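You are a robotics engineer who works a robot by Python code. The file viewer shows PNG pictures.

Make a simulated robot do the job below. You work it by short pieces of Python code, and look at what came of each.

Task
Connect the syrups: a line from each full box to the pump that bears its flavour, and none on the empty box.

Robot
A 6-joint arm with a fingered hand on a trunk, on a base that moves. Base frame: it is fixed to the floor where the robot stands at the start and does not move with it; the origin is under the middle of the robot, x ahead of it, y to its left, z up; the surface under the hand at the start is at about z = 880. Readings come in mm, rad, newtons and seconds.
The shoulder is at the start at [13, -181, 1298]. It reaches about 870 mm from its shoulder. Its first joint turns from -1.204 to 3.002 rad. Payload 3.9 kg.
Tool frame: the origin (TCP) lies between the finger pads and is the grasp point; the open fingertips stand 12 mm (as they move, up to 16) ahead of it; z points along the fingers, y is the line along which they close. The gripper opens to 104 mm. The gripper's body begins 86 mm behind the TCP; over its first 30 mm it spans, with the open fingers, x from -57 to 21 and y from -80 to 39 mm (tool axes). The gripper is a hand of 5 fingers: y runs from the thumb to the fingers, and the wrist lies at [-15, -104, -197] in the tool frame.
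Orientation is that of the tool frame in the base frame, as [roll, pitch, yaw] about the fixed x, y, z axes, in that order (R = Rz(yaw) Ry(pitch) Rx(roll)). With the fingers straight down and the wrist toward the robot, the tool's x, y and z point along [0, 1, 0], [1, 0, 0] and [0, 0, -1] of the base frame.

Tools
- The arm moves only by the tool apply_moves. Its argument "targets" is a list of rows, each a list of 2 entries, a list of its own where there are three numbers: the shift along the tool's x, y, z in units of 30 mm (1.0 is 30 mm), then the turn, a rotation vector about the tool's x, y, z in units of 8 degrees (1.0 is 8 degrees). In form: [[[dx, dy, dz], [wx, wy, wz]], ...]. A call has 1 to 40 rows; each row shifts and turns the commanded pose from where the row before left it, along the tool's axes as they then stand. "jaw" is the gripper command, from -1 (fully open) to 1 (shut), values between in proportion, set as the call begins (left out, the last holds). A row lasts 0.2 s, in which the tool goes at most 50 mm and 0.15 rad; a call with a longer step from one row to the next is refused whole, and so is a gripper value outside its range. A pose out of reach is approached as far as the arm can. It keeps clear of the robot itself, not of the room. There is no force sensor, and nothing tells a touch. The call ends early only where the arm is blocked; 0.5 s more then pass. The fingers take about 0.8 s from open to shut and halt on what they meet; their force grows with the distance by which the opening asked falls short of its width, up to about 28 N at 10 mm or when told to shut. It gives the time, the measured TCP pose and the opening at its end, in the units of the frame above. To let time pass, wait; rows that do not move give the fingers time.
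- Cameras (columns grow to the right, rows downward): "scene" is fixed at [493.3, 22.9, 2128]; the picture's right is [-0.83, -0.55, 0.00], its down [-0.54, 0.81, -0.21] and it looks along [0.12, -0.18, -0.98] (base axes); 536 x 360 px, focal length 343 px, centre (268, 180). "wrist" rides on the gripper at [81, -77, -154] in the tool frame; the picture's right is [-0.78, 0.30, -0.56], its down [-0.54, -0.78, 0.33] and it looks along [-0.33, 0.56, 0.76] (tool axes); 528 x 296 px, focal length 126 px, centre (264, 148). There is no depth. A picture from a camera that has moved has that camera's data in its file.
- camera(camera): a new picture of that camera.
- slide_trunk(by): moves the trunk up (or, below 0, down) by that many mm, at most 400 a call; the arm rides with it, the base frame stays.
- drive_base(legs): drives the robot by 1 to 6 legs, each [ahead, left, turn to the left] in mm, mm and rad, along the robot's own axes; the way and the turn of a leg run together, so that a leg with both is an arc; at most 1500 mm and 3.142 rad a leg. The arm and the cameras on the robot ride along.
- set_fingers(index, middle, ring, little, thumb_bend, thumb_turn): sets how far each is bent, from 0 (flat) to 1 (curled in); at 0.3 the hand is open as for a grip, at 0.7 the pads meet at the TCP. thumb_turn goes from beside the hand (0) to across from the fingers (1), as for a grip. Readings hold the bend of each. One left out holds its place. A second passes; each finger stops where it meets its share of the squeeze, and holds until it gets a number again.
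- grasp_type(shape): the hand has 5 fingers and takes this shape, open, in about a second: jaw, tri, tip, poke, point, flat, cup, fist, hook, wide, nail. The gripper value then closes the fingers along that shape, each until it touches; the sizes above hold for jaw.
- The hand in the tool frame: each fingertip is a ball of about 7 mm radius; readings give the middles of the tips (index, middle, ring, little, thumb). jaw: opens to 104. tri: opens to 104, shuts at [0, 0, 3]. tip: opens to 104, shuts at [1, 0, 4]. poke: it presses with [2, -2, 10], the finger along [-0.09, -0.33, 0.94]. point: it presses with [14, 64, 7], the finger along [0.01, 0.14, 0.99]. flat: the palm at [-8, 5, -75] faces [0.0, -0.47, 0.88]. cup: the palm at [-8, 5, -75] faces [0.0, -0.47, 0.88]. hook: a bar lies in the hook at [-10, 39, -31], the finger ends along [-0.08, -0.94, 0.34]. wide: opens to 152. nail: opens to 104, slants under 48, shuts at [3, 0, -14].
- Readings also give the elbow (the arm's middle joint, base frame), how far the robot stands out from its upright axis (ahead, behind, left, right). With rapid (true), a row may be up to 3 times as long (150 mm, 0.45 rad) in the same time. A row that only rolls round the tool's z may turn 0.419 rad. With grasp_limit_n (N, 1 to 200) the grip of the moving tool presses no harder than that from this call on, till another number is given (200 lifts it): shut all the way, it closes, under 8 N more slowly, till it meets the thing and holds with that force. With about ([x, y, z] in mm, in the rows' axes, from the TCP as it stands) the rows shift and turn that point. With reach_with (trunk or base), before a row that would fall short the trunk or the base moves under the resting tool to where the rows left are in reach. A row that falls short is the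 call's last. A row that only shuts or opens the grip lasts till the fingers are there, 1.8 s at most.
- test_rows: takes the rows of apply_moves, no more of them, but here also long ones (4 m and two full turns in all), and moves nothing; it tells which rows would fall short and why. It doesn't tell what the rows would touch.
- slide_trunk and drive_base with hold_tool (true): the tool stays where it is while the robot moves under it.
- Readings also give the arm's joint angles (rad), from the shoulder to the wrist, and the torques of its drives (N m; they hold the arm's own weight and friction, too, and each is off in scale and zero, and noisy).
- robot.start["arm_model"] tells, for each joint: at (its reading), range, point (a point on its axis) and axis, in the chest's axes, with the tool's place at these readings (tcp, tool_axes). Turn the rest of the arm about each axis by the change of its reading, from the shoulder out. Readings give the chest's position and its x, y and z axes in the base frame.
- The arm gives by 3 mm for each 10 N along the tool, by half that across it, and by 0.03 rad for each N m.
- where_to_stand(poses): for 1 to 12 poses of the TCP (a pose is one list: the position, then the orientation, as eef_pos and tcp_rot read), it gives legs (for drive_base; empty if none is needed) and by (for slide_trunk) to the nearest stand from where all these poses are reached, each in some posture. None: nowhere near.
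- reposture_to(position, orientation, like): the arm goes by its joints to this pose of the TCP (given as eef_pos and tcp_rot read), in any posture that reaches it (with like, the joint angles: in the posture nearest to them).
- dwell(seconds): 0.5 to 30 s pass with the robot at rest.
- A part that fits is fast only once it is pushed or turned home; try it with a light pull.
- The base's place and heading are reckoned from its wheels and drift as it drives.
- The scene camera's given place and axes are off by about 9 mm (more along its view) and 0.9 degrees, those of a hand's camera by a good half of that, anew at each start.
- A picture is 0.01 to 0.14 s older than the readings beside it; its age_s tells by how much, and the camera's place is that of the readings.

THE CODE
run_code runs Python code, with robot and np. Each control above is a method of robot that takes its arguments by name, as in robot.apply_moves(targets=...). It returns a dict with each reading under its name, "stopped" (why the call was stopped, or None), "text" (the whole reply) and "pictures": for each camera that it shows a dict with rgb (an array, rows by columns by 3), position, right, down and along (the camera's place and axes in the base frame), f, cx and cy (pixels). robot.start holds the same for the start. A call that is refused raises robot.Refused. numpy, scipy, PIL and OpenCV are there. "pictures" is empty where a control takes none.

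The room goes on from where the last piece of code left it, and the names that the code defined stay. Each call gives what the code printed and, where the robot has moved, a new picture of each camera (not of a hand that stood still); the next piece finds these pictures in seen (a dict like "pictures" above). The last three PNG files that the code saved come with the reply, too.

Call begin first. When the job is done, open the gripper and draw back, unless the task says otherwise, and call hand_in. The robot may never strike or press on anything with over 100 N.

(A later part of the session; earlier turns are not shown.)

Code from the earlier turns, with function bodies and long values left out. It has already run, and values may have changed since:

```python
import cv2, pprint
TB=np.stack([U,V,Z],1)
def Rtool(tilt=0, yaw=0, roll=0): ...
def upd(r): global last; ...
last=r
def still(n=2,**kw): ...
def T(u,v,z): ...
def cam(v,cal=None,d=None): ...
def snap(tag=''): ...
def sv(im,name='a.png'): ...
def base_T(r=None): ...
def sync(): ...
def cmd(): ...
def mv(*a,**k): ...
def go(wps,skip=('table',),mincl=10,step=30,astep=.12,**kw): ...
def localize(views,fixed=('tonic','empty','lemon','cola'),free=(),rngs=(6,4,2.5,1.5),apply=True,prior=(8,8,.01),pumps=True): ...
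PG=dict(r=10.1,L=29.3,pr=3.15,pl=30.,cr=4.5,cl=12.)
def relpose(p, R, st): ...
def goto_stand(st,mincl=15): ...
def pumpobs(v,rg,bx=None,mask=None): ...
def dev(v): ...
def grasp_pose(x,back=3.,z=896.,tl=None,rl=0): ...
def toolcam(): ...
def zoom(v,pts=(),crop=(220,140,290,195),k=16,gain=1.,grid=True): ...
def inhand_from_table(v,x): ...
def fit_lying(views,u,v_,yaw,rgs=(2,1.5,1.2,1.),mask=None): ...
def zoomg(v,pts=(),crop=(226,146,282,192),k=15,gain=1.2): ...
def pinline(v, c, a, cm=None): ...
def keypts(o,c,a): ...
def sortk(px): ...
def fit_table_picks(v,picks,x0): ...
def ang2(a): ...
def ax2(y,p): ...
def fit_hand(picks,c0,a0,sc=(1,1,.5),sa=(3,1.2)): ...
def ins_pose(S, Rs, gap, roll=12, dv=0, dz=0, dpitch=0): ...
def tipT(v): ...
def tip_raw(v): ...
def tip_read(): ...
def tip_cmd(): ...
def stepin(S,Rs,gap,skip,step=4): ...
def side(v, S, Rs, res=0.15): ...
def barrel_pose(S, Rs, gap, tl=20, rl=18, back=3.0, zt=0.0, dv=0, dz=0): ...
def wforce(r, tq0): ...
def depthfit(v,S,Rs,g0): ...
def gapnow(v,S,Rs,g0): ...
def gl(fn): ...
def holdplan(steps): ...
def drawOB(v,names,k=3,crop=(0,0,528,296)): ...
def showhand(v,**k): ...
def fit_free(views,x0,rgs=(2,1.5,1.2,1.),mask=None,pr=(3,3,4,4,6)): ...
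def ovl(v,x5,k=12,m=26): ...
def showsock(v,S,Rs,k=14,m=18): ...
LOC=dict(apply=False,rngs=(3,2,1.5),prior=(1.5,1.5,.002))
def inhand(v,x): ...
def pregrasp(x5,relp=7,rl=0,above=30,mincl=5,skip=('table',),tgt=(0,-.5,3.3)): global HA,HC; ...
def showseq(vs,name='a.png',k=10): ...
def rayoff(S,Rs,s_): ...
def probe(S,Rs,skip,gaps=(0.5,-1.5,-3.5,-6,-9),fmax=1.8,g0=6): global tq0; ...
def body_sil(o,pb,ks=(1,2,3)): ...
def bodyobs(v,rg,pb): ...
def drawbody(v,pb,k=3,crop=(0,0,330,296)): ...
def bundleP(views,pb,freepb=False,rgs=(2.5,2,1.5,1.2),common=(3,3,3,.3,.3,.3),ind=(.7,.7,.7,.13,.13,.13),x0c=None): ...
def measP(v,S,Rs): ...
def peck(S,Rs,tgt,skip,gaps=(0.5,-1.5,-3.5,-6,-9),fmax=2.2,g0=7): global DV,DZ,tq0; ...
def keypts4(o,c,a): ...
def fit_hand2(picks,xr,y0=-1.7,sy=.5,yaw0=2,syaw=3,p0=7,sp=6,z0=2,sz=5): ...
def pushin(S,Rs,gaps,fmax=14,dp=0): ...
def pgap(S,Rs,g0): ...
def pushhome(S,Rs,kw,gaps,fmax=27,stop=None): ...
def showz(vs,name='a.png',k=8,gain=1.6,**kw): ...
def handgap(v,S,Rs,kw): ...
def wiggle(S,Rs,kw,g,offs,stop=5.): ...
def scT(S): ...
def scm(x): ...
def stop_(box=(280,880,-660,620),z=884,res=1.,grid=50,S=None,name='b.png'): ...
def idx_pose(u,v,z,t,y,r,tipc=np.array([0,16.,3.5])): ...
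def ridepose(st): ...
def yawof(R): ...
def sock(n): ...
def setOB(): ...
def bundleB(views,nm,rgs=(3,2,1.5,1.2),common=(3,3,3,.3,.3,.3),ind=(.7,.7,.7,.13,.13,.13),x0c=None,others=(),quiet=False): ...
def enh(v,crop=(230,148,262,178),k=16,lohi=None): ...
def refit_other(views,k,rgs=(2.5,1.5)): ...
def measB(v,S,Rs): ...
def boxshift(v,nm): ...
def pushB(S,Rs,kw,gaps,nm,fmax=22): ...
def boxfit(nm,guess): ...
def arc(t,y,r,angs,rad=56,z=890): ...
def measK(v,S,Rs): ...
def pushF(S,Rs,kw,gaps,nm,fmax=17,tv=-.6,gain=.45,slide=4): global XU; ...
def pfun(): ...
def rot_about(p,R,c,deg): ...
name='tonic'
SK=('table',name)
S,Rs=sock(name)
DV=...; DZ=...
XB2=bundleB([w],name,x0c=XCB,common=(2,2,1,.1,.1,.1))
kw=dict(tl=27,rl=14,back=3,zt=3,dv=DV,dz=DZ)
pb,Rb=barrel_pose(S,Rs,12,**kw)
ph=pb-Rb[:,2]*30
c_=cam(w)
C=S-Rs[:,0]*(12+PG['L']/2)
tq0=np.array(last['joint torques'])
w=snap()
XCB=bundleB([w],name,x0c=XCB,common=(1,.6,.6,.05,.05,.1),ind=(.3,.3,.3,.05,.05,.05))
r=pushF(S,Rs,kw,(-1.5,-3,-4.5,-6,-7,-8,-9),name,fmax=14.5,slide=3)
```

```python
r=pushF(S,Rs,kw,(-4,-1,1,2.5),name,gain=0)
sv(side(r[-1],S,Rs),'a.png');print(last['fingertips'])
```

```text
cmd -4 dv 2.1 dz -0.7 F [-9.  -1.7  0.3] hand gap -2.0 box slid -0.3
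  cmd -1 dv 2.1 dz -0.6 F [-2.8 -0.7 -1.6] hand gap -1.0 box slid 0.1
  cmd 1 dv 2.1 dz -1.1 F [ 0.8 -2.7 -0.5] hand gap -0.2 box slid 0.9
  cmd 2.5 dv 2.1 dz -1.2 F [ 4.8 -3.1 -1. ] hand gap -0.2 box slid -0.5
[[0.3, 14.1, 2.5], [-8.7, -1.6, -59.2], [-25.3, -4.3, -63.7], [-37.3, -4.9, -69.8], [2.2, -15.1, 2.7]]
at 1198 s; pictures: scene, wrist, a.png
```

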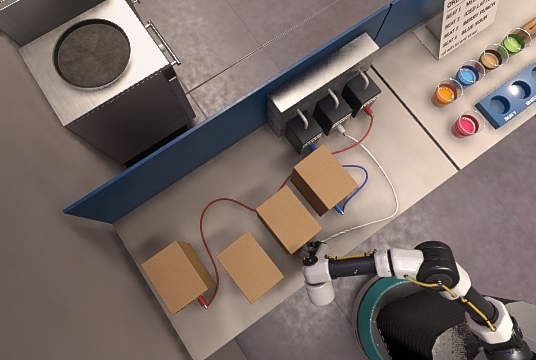

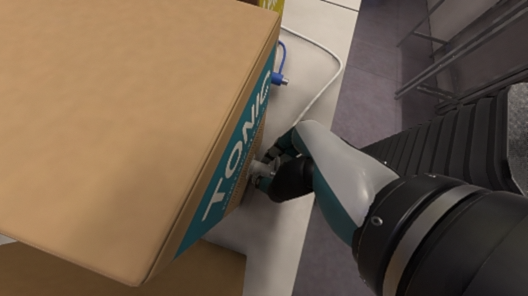

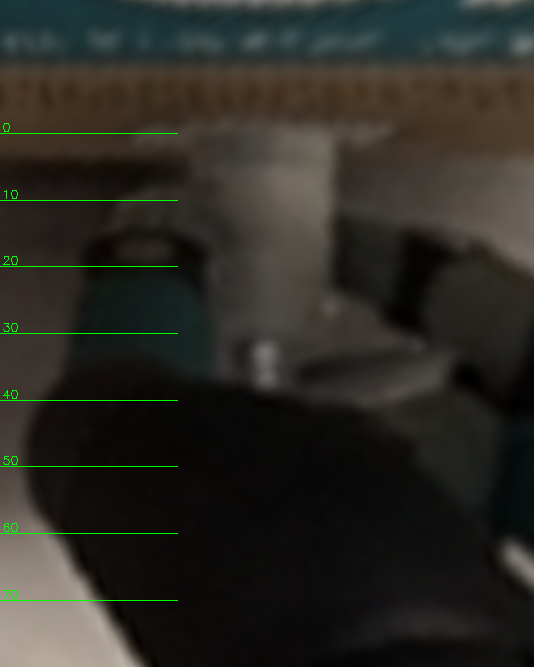

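```python
kw['dv']-=.8
r=pushF(S,Rs,kw,(-2,-6,-.5),name,gain=.3)
still(3,jaw=.5)
p,R=cmd();p1=p-R[:,2]*35;p2=p1-TB@Rs[:,0]*35
mv([(p1,R)],step=7,test=False);go([(p2,R)],skip=SK,step=12)
w=snap();XB3=bundleB([w],name,x0c=XCB,common=(2,2,1,.1,.1,.1));print(XB3-XCB)
sv(side(w,S,Rs),'a.png')
im=stop_((280,880,-660,620),res=1.)
```

```text
cmd -2 dv 1.3 dz -1.5 F [-1.8 -0.5  0. ] hand gap -0.2 box slid 1.4
  cmd -6 dv 1.4 dz -1.5 F [-11.7  -0.2   0.6] hand gap -1.0 box slid 1.5
  cmd -0.5 dv 1.5 dz -1.3 F [-2.4  0.8  0.4] hand gap -0.9 box slid 0.9
t 1201.5 stopped None T [403.2  80.2 925. ] w 27.2 q [-0.452, 2.279, 0.0, 1.274, -1.3, 1.388, -0.159] elbowT [ 191.4 -120.5 1254.9]
t 1203.0 stopped None T [386.3  72.7 956.7] w 27.2 q [-0.333, 2.269, 0.0, 1.347, -1.337, 1.468, -0.141] elbowT [ 189.3 -144.5 1265. ]
   dev [-0.9  0.   0.9] tq [16.0, 14.57, -0.34, -2.8, -0.09, 0.3, -0.01]
check ok True margin 0.29 sv 117 (65, 'tonic', 'h3', [370.0, 72.0, 956.0]) q [-0.29, 2.27, 1.47, -1.35, 1.48, -0.05] elbow [ 187. -146. 1270.]
t 1204.2 stopped None T [353.1  70.8 956.6] w 26.8 q [-0.288, 2.286, 0.0, 1.471, -1.335, 1.482, -0.04] elbowT [ 181.9 -148.3 1276.5]
   dev [0.9 0.  0.8] tq [14.52, 14.22, -0.55, -3.15, 0.13, 0.29, -0.09]
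n [62] med 0.10 common [-1.29, 0.43, 0.4, -0.03, -0.23, -0.43] sd [0.67, 0.68, 0.58, 0.09, 0.08, 0.09]
[-1.3 -1.6 -0.3 -0.   0.1 -0. ]
at 1204 s; pictures: scene, wrist, a.png, b.png
```

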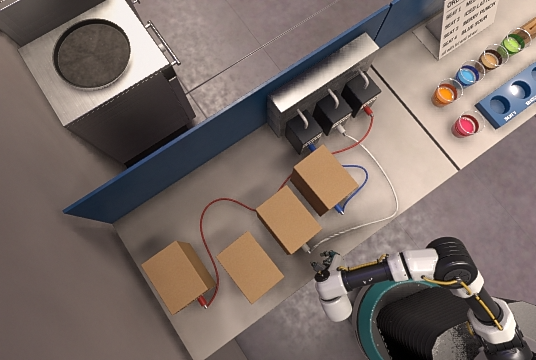

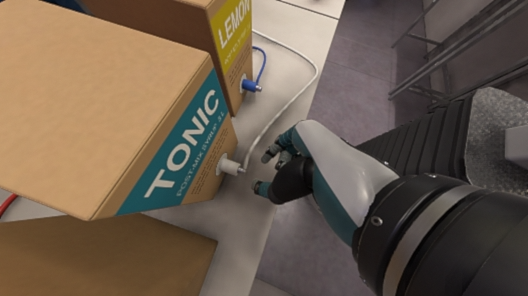

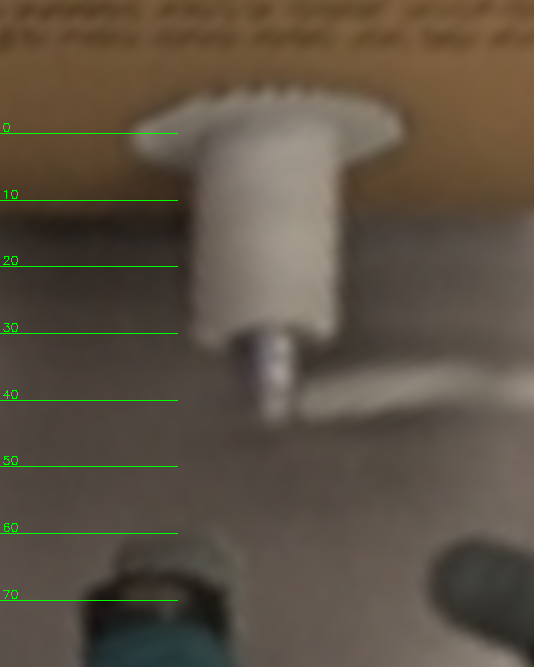

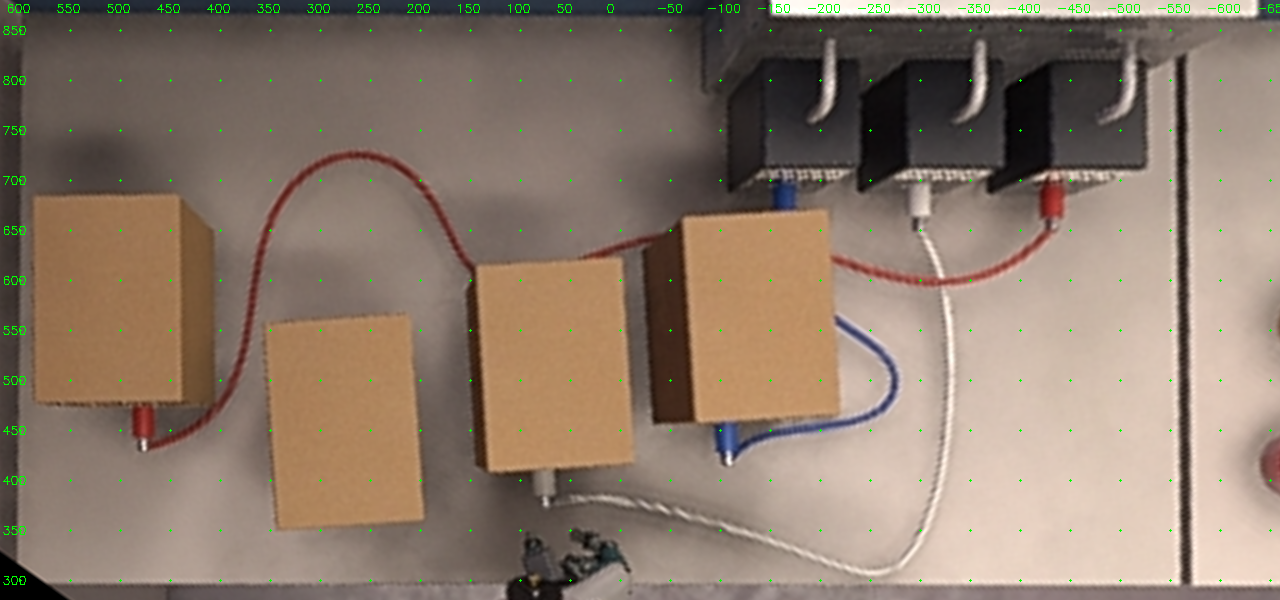

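```python
p,R=cmd()
go([(p+TB@np.array([-90,-10,70]),R)],step=15)
S0=robot.start['pictures']['scene']
S1=robot.camera(camera='scene')['pictures']['scene']
i0=stop_((280,880,-660,620),z=1069,res=1.,S=S0);i1=stop_((280,880,-660,620),z=1069,res=1.,S=S1)
sv(np.vstack([i0,i1]),'b.png')
sv(np.hstack([cv2.resize(s['rgb'],None,fx=1.6,fy=1.6,interpolation=cv2.INTER_CUBIC) for s in (S0,S1)]),'a.png')
```

```text
check ok True margin 0.16 sv 122 (72, 'tonic', 'h11', [337.0, 69.0, 968.0]) q [-0.08, 2.41, 1.7, -1.22, 1.6, 0.08] elbow [ 149. -170. 1323.]
t 1206.3 stopped None T [ 261.8   60.9 1026.5] w 26.8 q [-0.084, 2.429, 0.0, 1.702, -1.194, 1.593, 0.084] elbowT [ 143.  -171.5 1326.4]
   dev [-0.5  0.2  0.7] tq [12.74, 12.21, -0.52, -3.36, 0.19, 0.36, -0.08]
at 1206 s; pictures: scene, wrist, b.png, a.png
```

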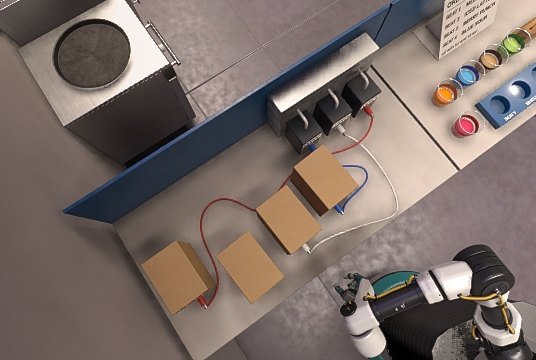

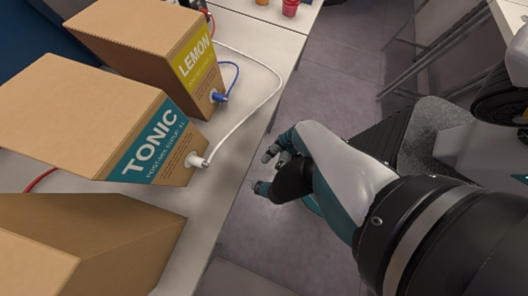

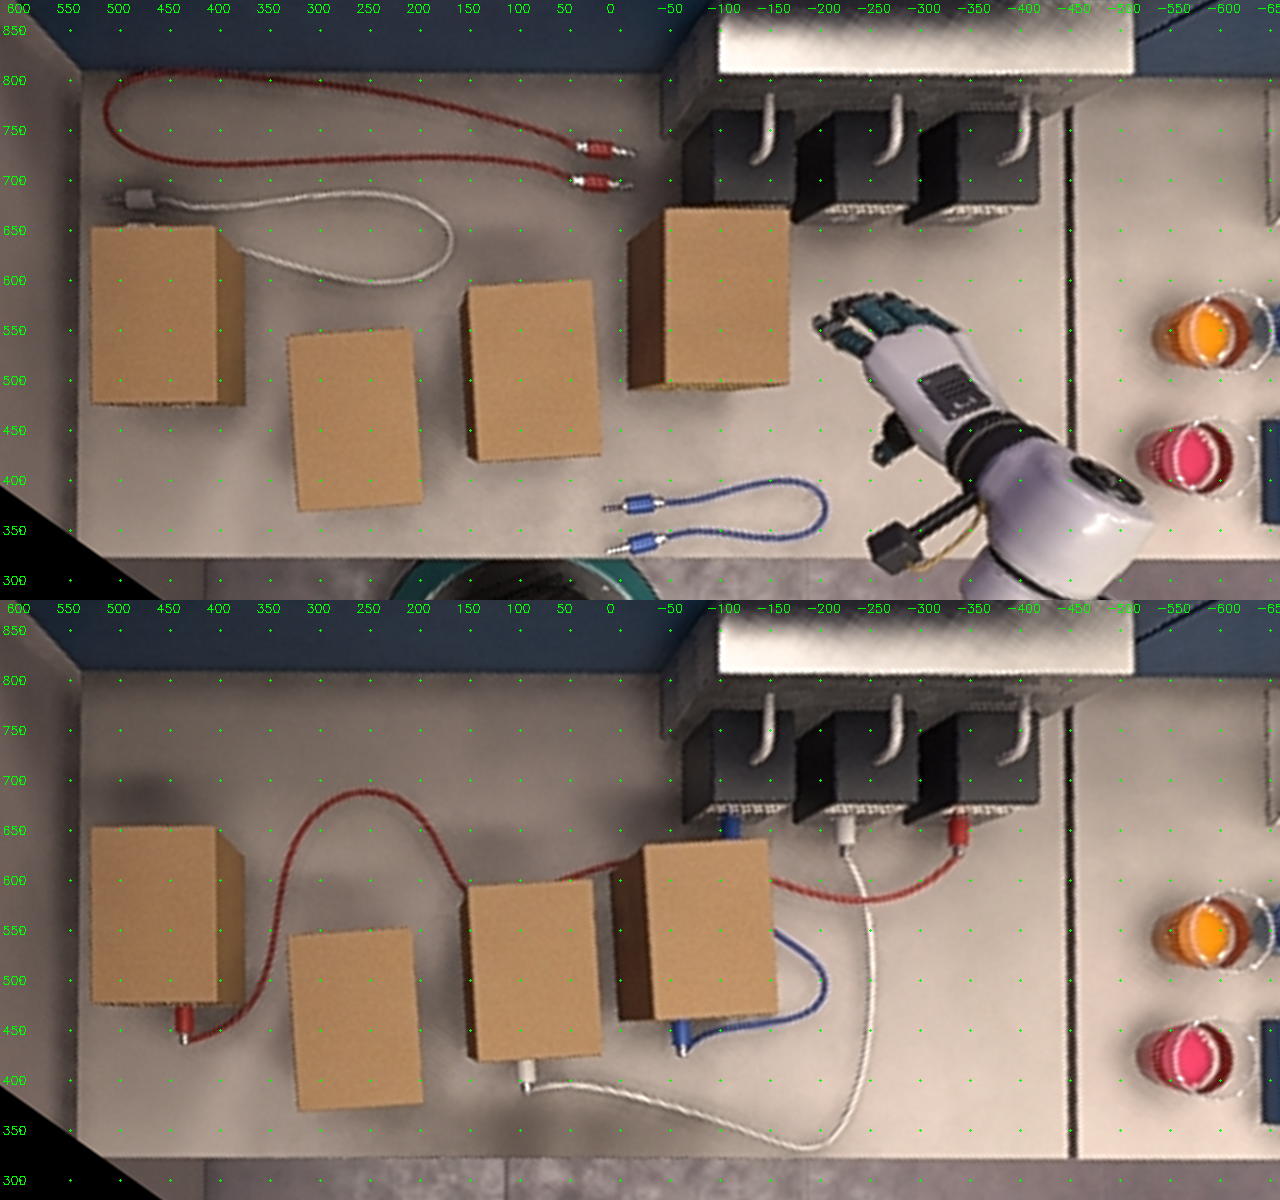

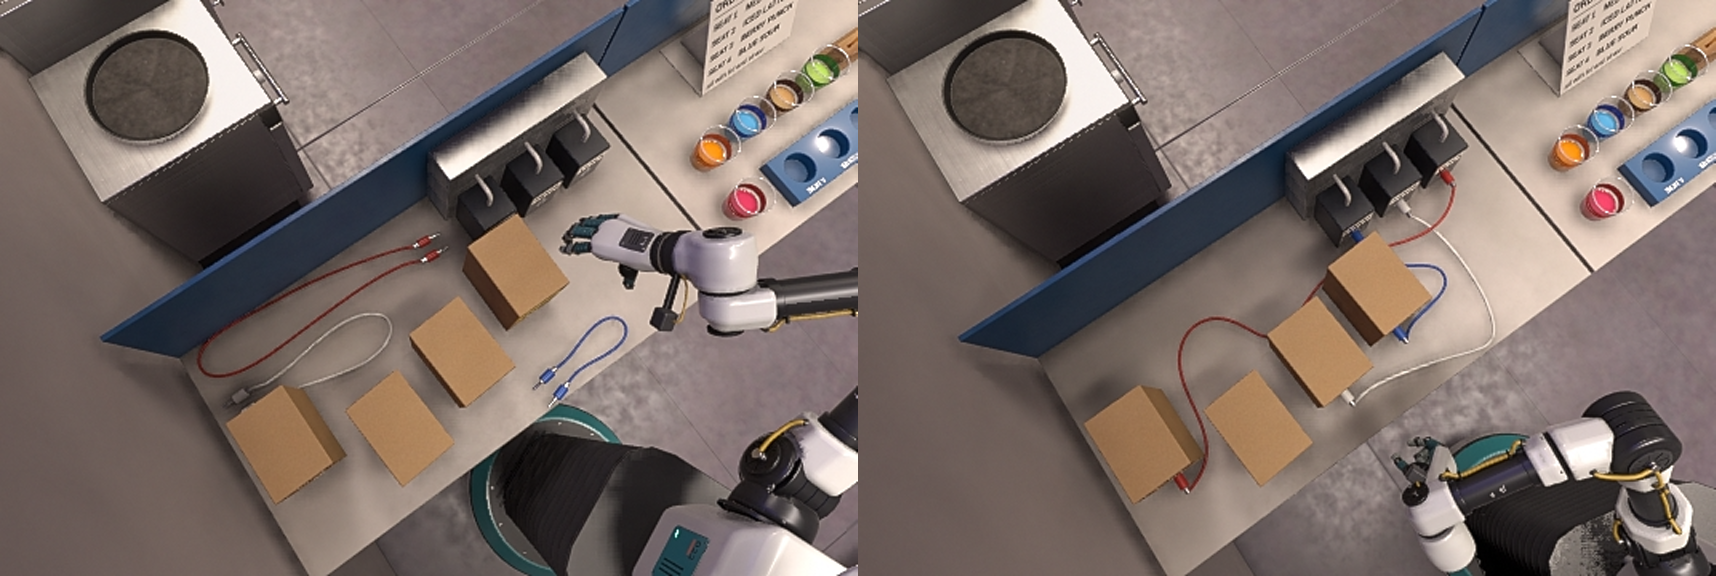

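```python
go([(T(215,60,1000),Rtool(25,10,10))],step=15)
b=base_T();goto_stand((b[0],b[1]+250,76),mincl=30);sync()
w=snap();localize([w],**LOC)
sv(cv2.resize(w['rgb'],None,fx=2.5,fy=2.5,interpolation=cv2.INTER_CUBIC),'a.png')
```

```text
check ok True margin 0.06 sv 136 (161, 'tonic', 'h11', [247.0, 60.0, 1017.0]) q [-0.12, 2.5, 1.85, -1.16, 1.5, 0.08] elbow [ 128. -150. 1339.]
t 1207.6 stopped None T [ 214.9   59.5 1001.5] w 26.8 q [-0.119, 2.524, 0.0, 1.85, -1.143, 1.499, 0.08] elbowT [ 121.4 -150.  1341.4]
   dev [-0.1 -0.5  1.5] tq [13.25, 10.15, -0.38, -3.18, 0.17, 0.48, -0.09]
drive clearance (140, 'empty', 'h11')
t 1209.9 stopped None T [ 214.4  307.  1003.5] w 26.8 q [-0.113, 2.519, 0.0, 1.852, -1.147, 1.504, 0.08] elbowT [ 125.9   97.8 1342.2]
base [-278.4   32.7   75.9]
loc n 203 med 0.20 corr [0.1 2.3] yaw -0.25 {}
at 1210 s; pictures: scene, wrist, a.png
```

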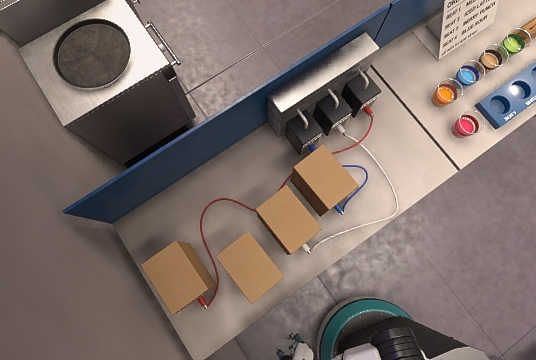

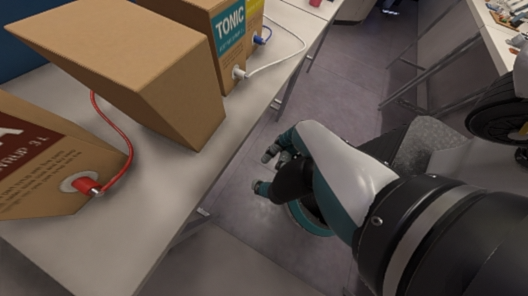

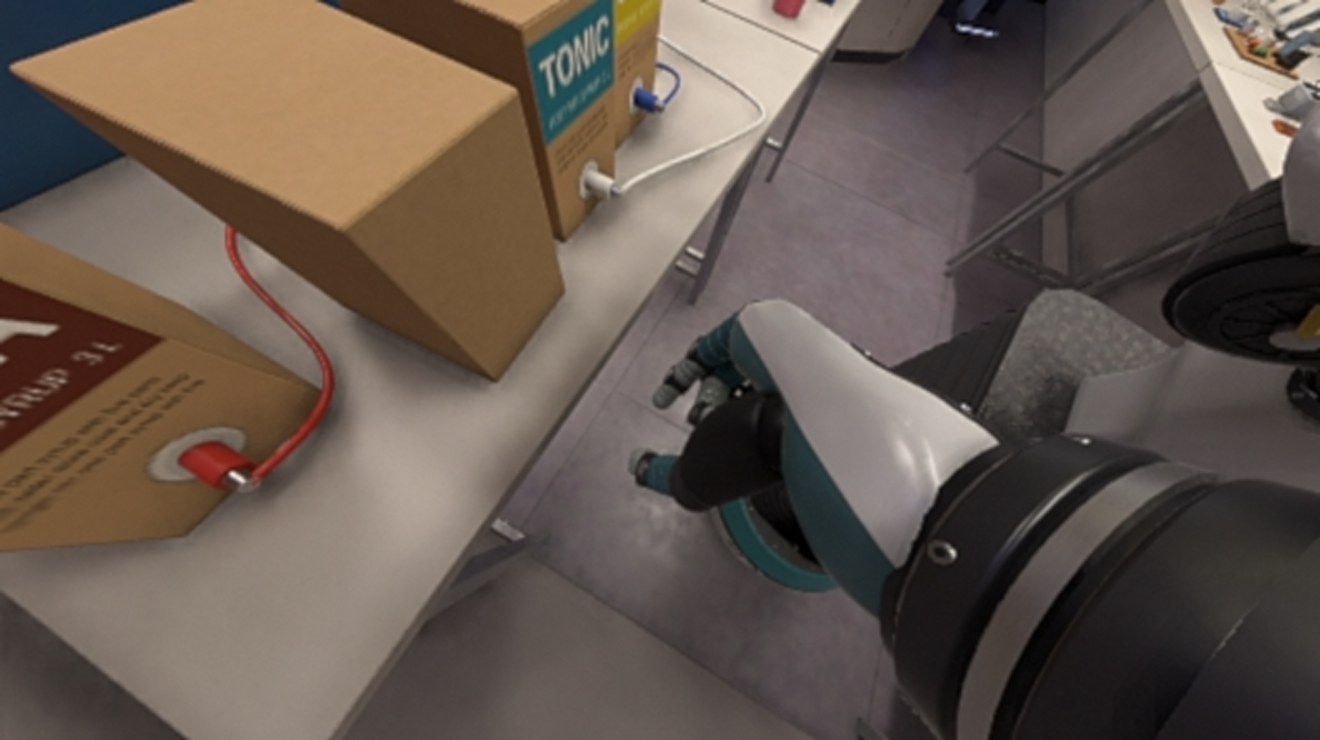

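```python
b=base_T();goto_stand((-270,-545,76),mincl=30);sync()
w=snap();localize([w],**LOC)
go([(T(380,-340,1000),Rtool(25,25,5)),(T(450,-365,1000),Rtool(25,30,0))],step=20,mincl=30)
w=snap();localize([w],**LOC)
sv(cv2.resize(w['rgb'],None,fx=2.5,fy=2.5,interpolation=cv2.INTER_CUBIC),'a.png')
```

```text
drive clearance (141, 'empty', 'h11')
t 1213.8 stopped None T [ 228.  -259.9 1001.2] w 26.8 q [-0.117, 2.52, 0.0, 1.848, -1.145, 1.503, 0.079] elbowT [ 138.4 -467.  1343.5]
base [-259.6 -533.8   76.2]
loc n 78 med 0.27 corr [-3.  -2.3] yaw -0.11 {}
check ok False margin 0.00 sv 6 (77, 'cups', 'elbow', [398.0, -346.0, 1000.0]) q [0.82, 1.37, 1.68, -2.64, 2.01, -1.1] elbow [ 242. -591. 1175.]
Traceback (most recent call last):
  File "code358", line 4, in <module>
    go([(T(380,-340,1000),Rtool(25,25,5)),(T(450,-365,1000),Rtool(25,30,0))],step=20,mincl=30)
    ~~^^^^^^^^^^^^^^^^^^^^^^^^^^^^^^^^^^^^^^^^^^^^^^^^^^^^^^^^^^^^^^^^^^^^^^^^^^^^^^^^^^^^^^^^
  File "code69", line 10, in go
    if not ok or cl[0]<mincl or sm<12: raise Halt('own check')
                                       ^^^^^^^^^^^^^^^^^^^^^^^
Halt: own check
at 1214 s; pictures: scene, wrist
```

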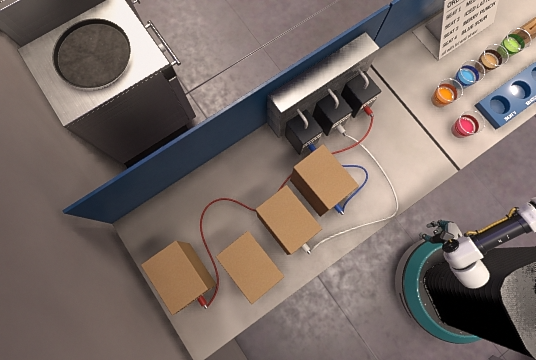

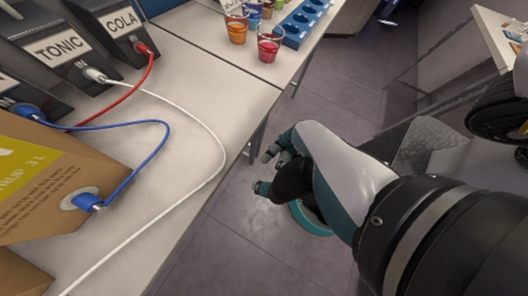

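```python
go([(T(340,-275,1000),Rtool(20,38,5))],step=20,mincl=30)
w=snap();localize([w],**LOC)
sv(cv2.resize(w['rgb'][:200,:330],None,fx=4,fy=4,interpolation=cv2.INTER_CUBIC),'a.png')
im=stop_((580,760,-500,-100),z=920,res=.35)
```

```text
check ok True margin 0.12 sv 76 (161, 'lemon', 'h10', [340.0, -275.0, 1000.0]) q [0.1, 2.08, 1.73, -1.68, 1.65, -0.61] elbow [ 217. -554. 1252.]
t 1215.4 stopped None T [ 339.4 -274.5 1000. ] w 26.8 q [0.096, 2.108, 0.0, 1.742, -1.658, 1.644, -0.597] elbowT [ 212.  -552.8 1259. ]
   dev [-0.6  0.5  0. ] tq [10.32, 16.85, -0.41, -2.22, -0.22, 0.25, 0.02]
loc n 107 med 0.23 corr [-2.2 -2.5] yaw -0.15 {}
at 1215 s; pictures: scene, wrist, a.png, b.png
```

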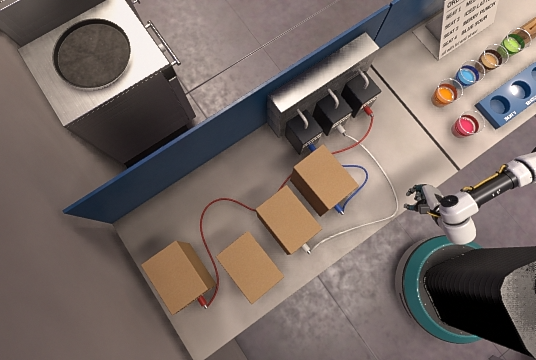

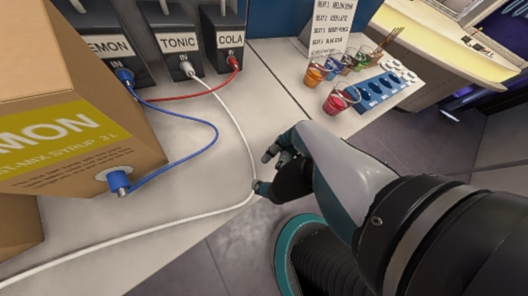

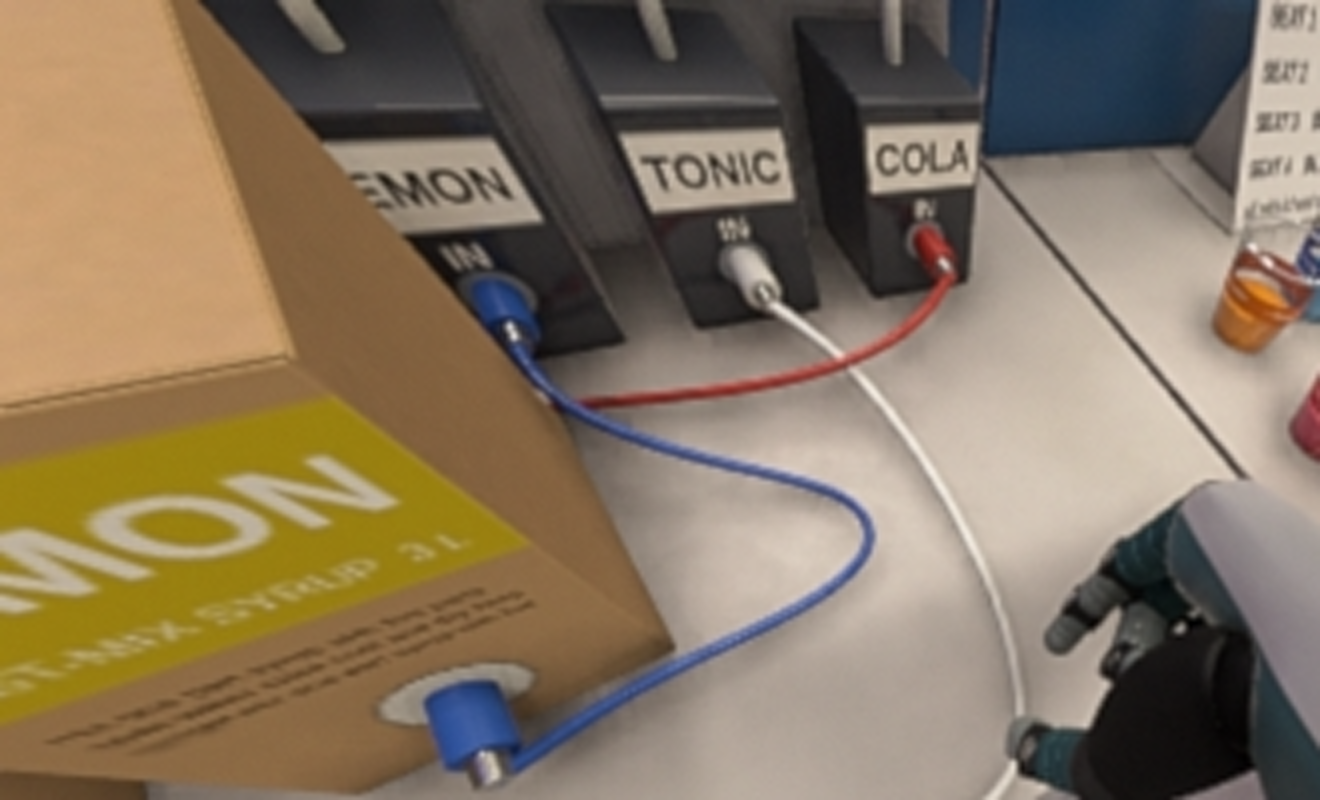

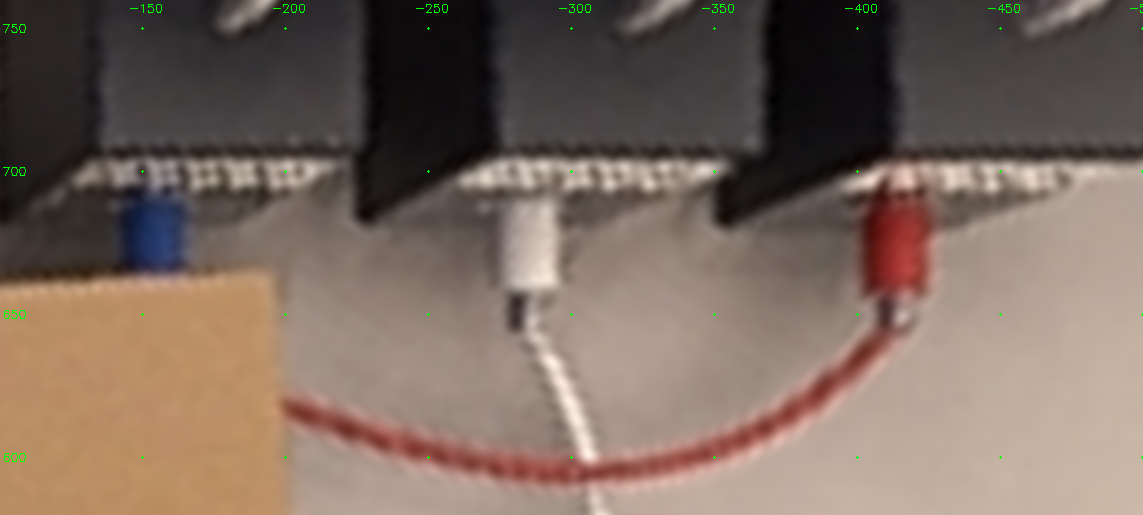

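```python
go([(T(230,-262,1010),Rtool(25,15,8))],step=20,mincl=30)
upd(robot.grasp_type(shape='jaw'));still(3,jaw=-1)
upd(robot.dwell(seconds=8))
im=stop_((280,880,-660,620),res=1.)
```

```text
check ok True margin 0.05 sv 88 (168, 'table', 'h2', [322.0, -273.0, 1002.0]) q [-0.09, 2.51, 1.86, -1.19, 1.52, 0.0] elbow [ 139. -477. 1343.]
t 1217.1 stopped None T [ 228.6 -262.  1009.6] w 26.8 q [-0.091, 2.536, 0.0, 1.869, -1.176, 1.513, 0.012] elbowT [ 130.6 -473.9 1347.9]
   dev [-1.4  0.  -0.4] tq [13.07, 10.06, -0.45, -3.38, -0.04, 0.48, -0.08]
t 1218.0 stopped None T [ 228.7 -261.2 1010.1] w 101.5 q [-0.091, 2.536, 0.0, 1.869, -1.176, 1.513, 0.01] elbowT [ 135.3 -476.3 1348.3]
t 1218.8 stopped None T [ 228.7 -261.2 1010.1] w 103.2 q [-0.091, 2.536, 0.0, 1.869, -1.176, 1.513, 0.01] elbowT [ 135.3 -476.3 1348.3]
t 1226.8 stopped None T [ 228.7 -261.2 1010.1] w 103.2 q [-0.091, 2.536, 0.0, 1.869, -1.176, 1.513, 0.01] elbowT [ 135.3 -476.3 1348.3]
at 1227 s; pictures: scene, wrist, b.png
```

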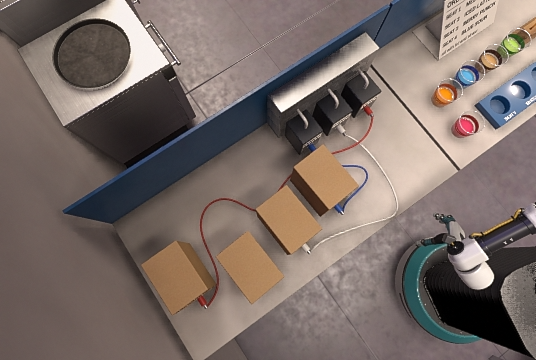

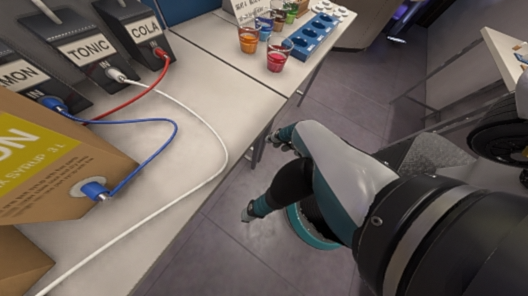

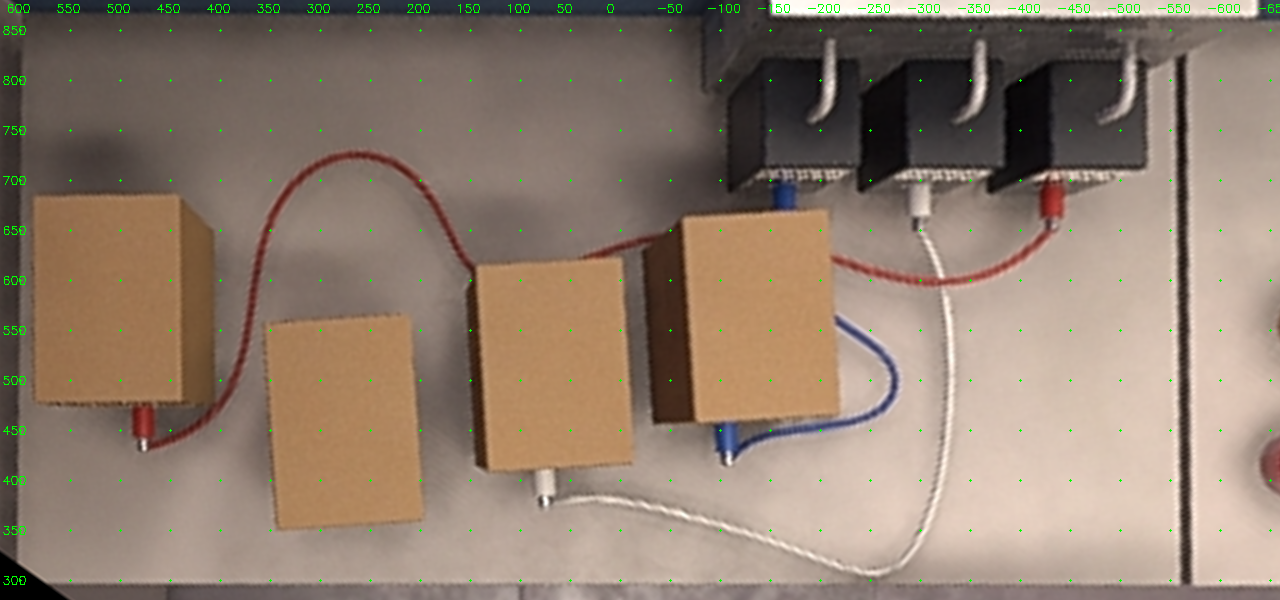

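Request:
hand_in()

```text
Handed in.
```

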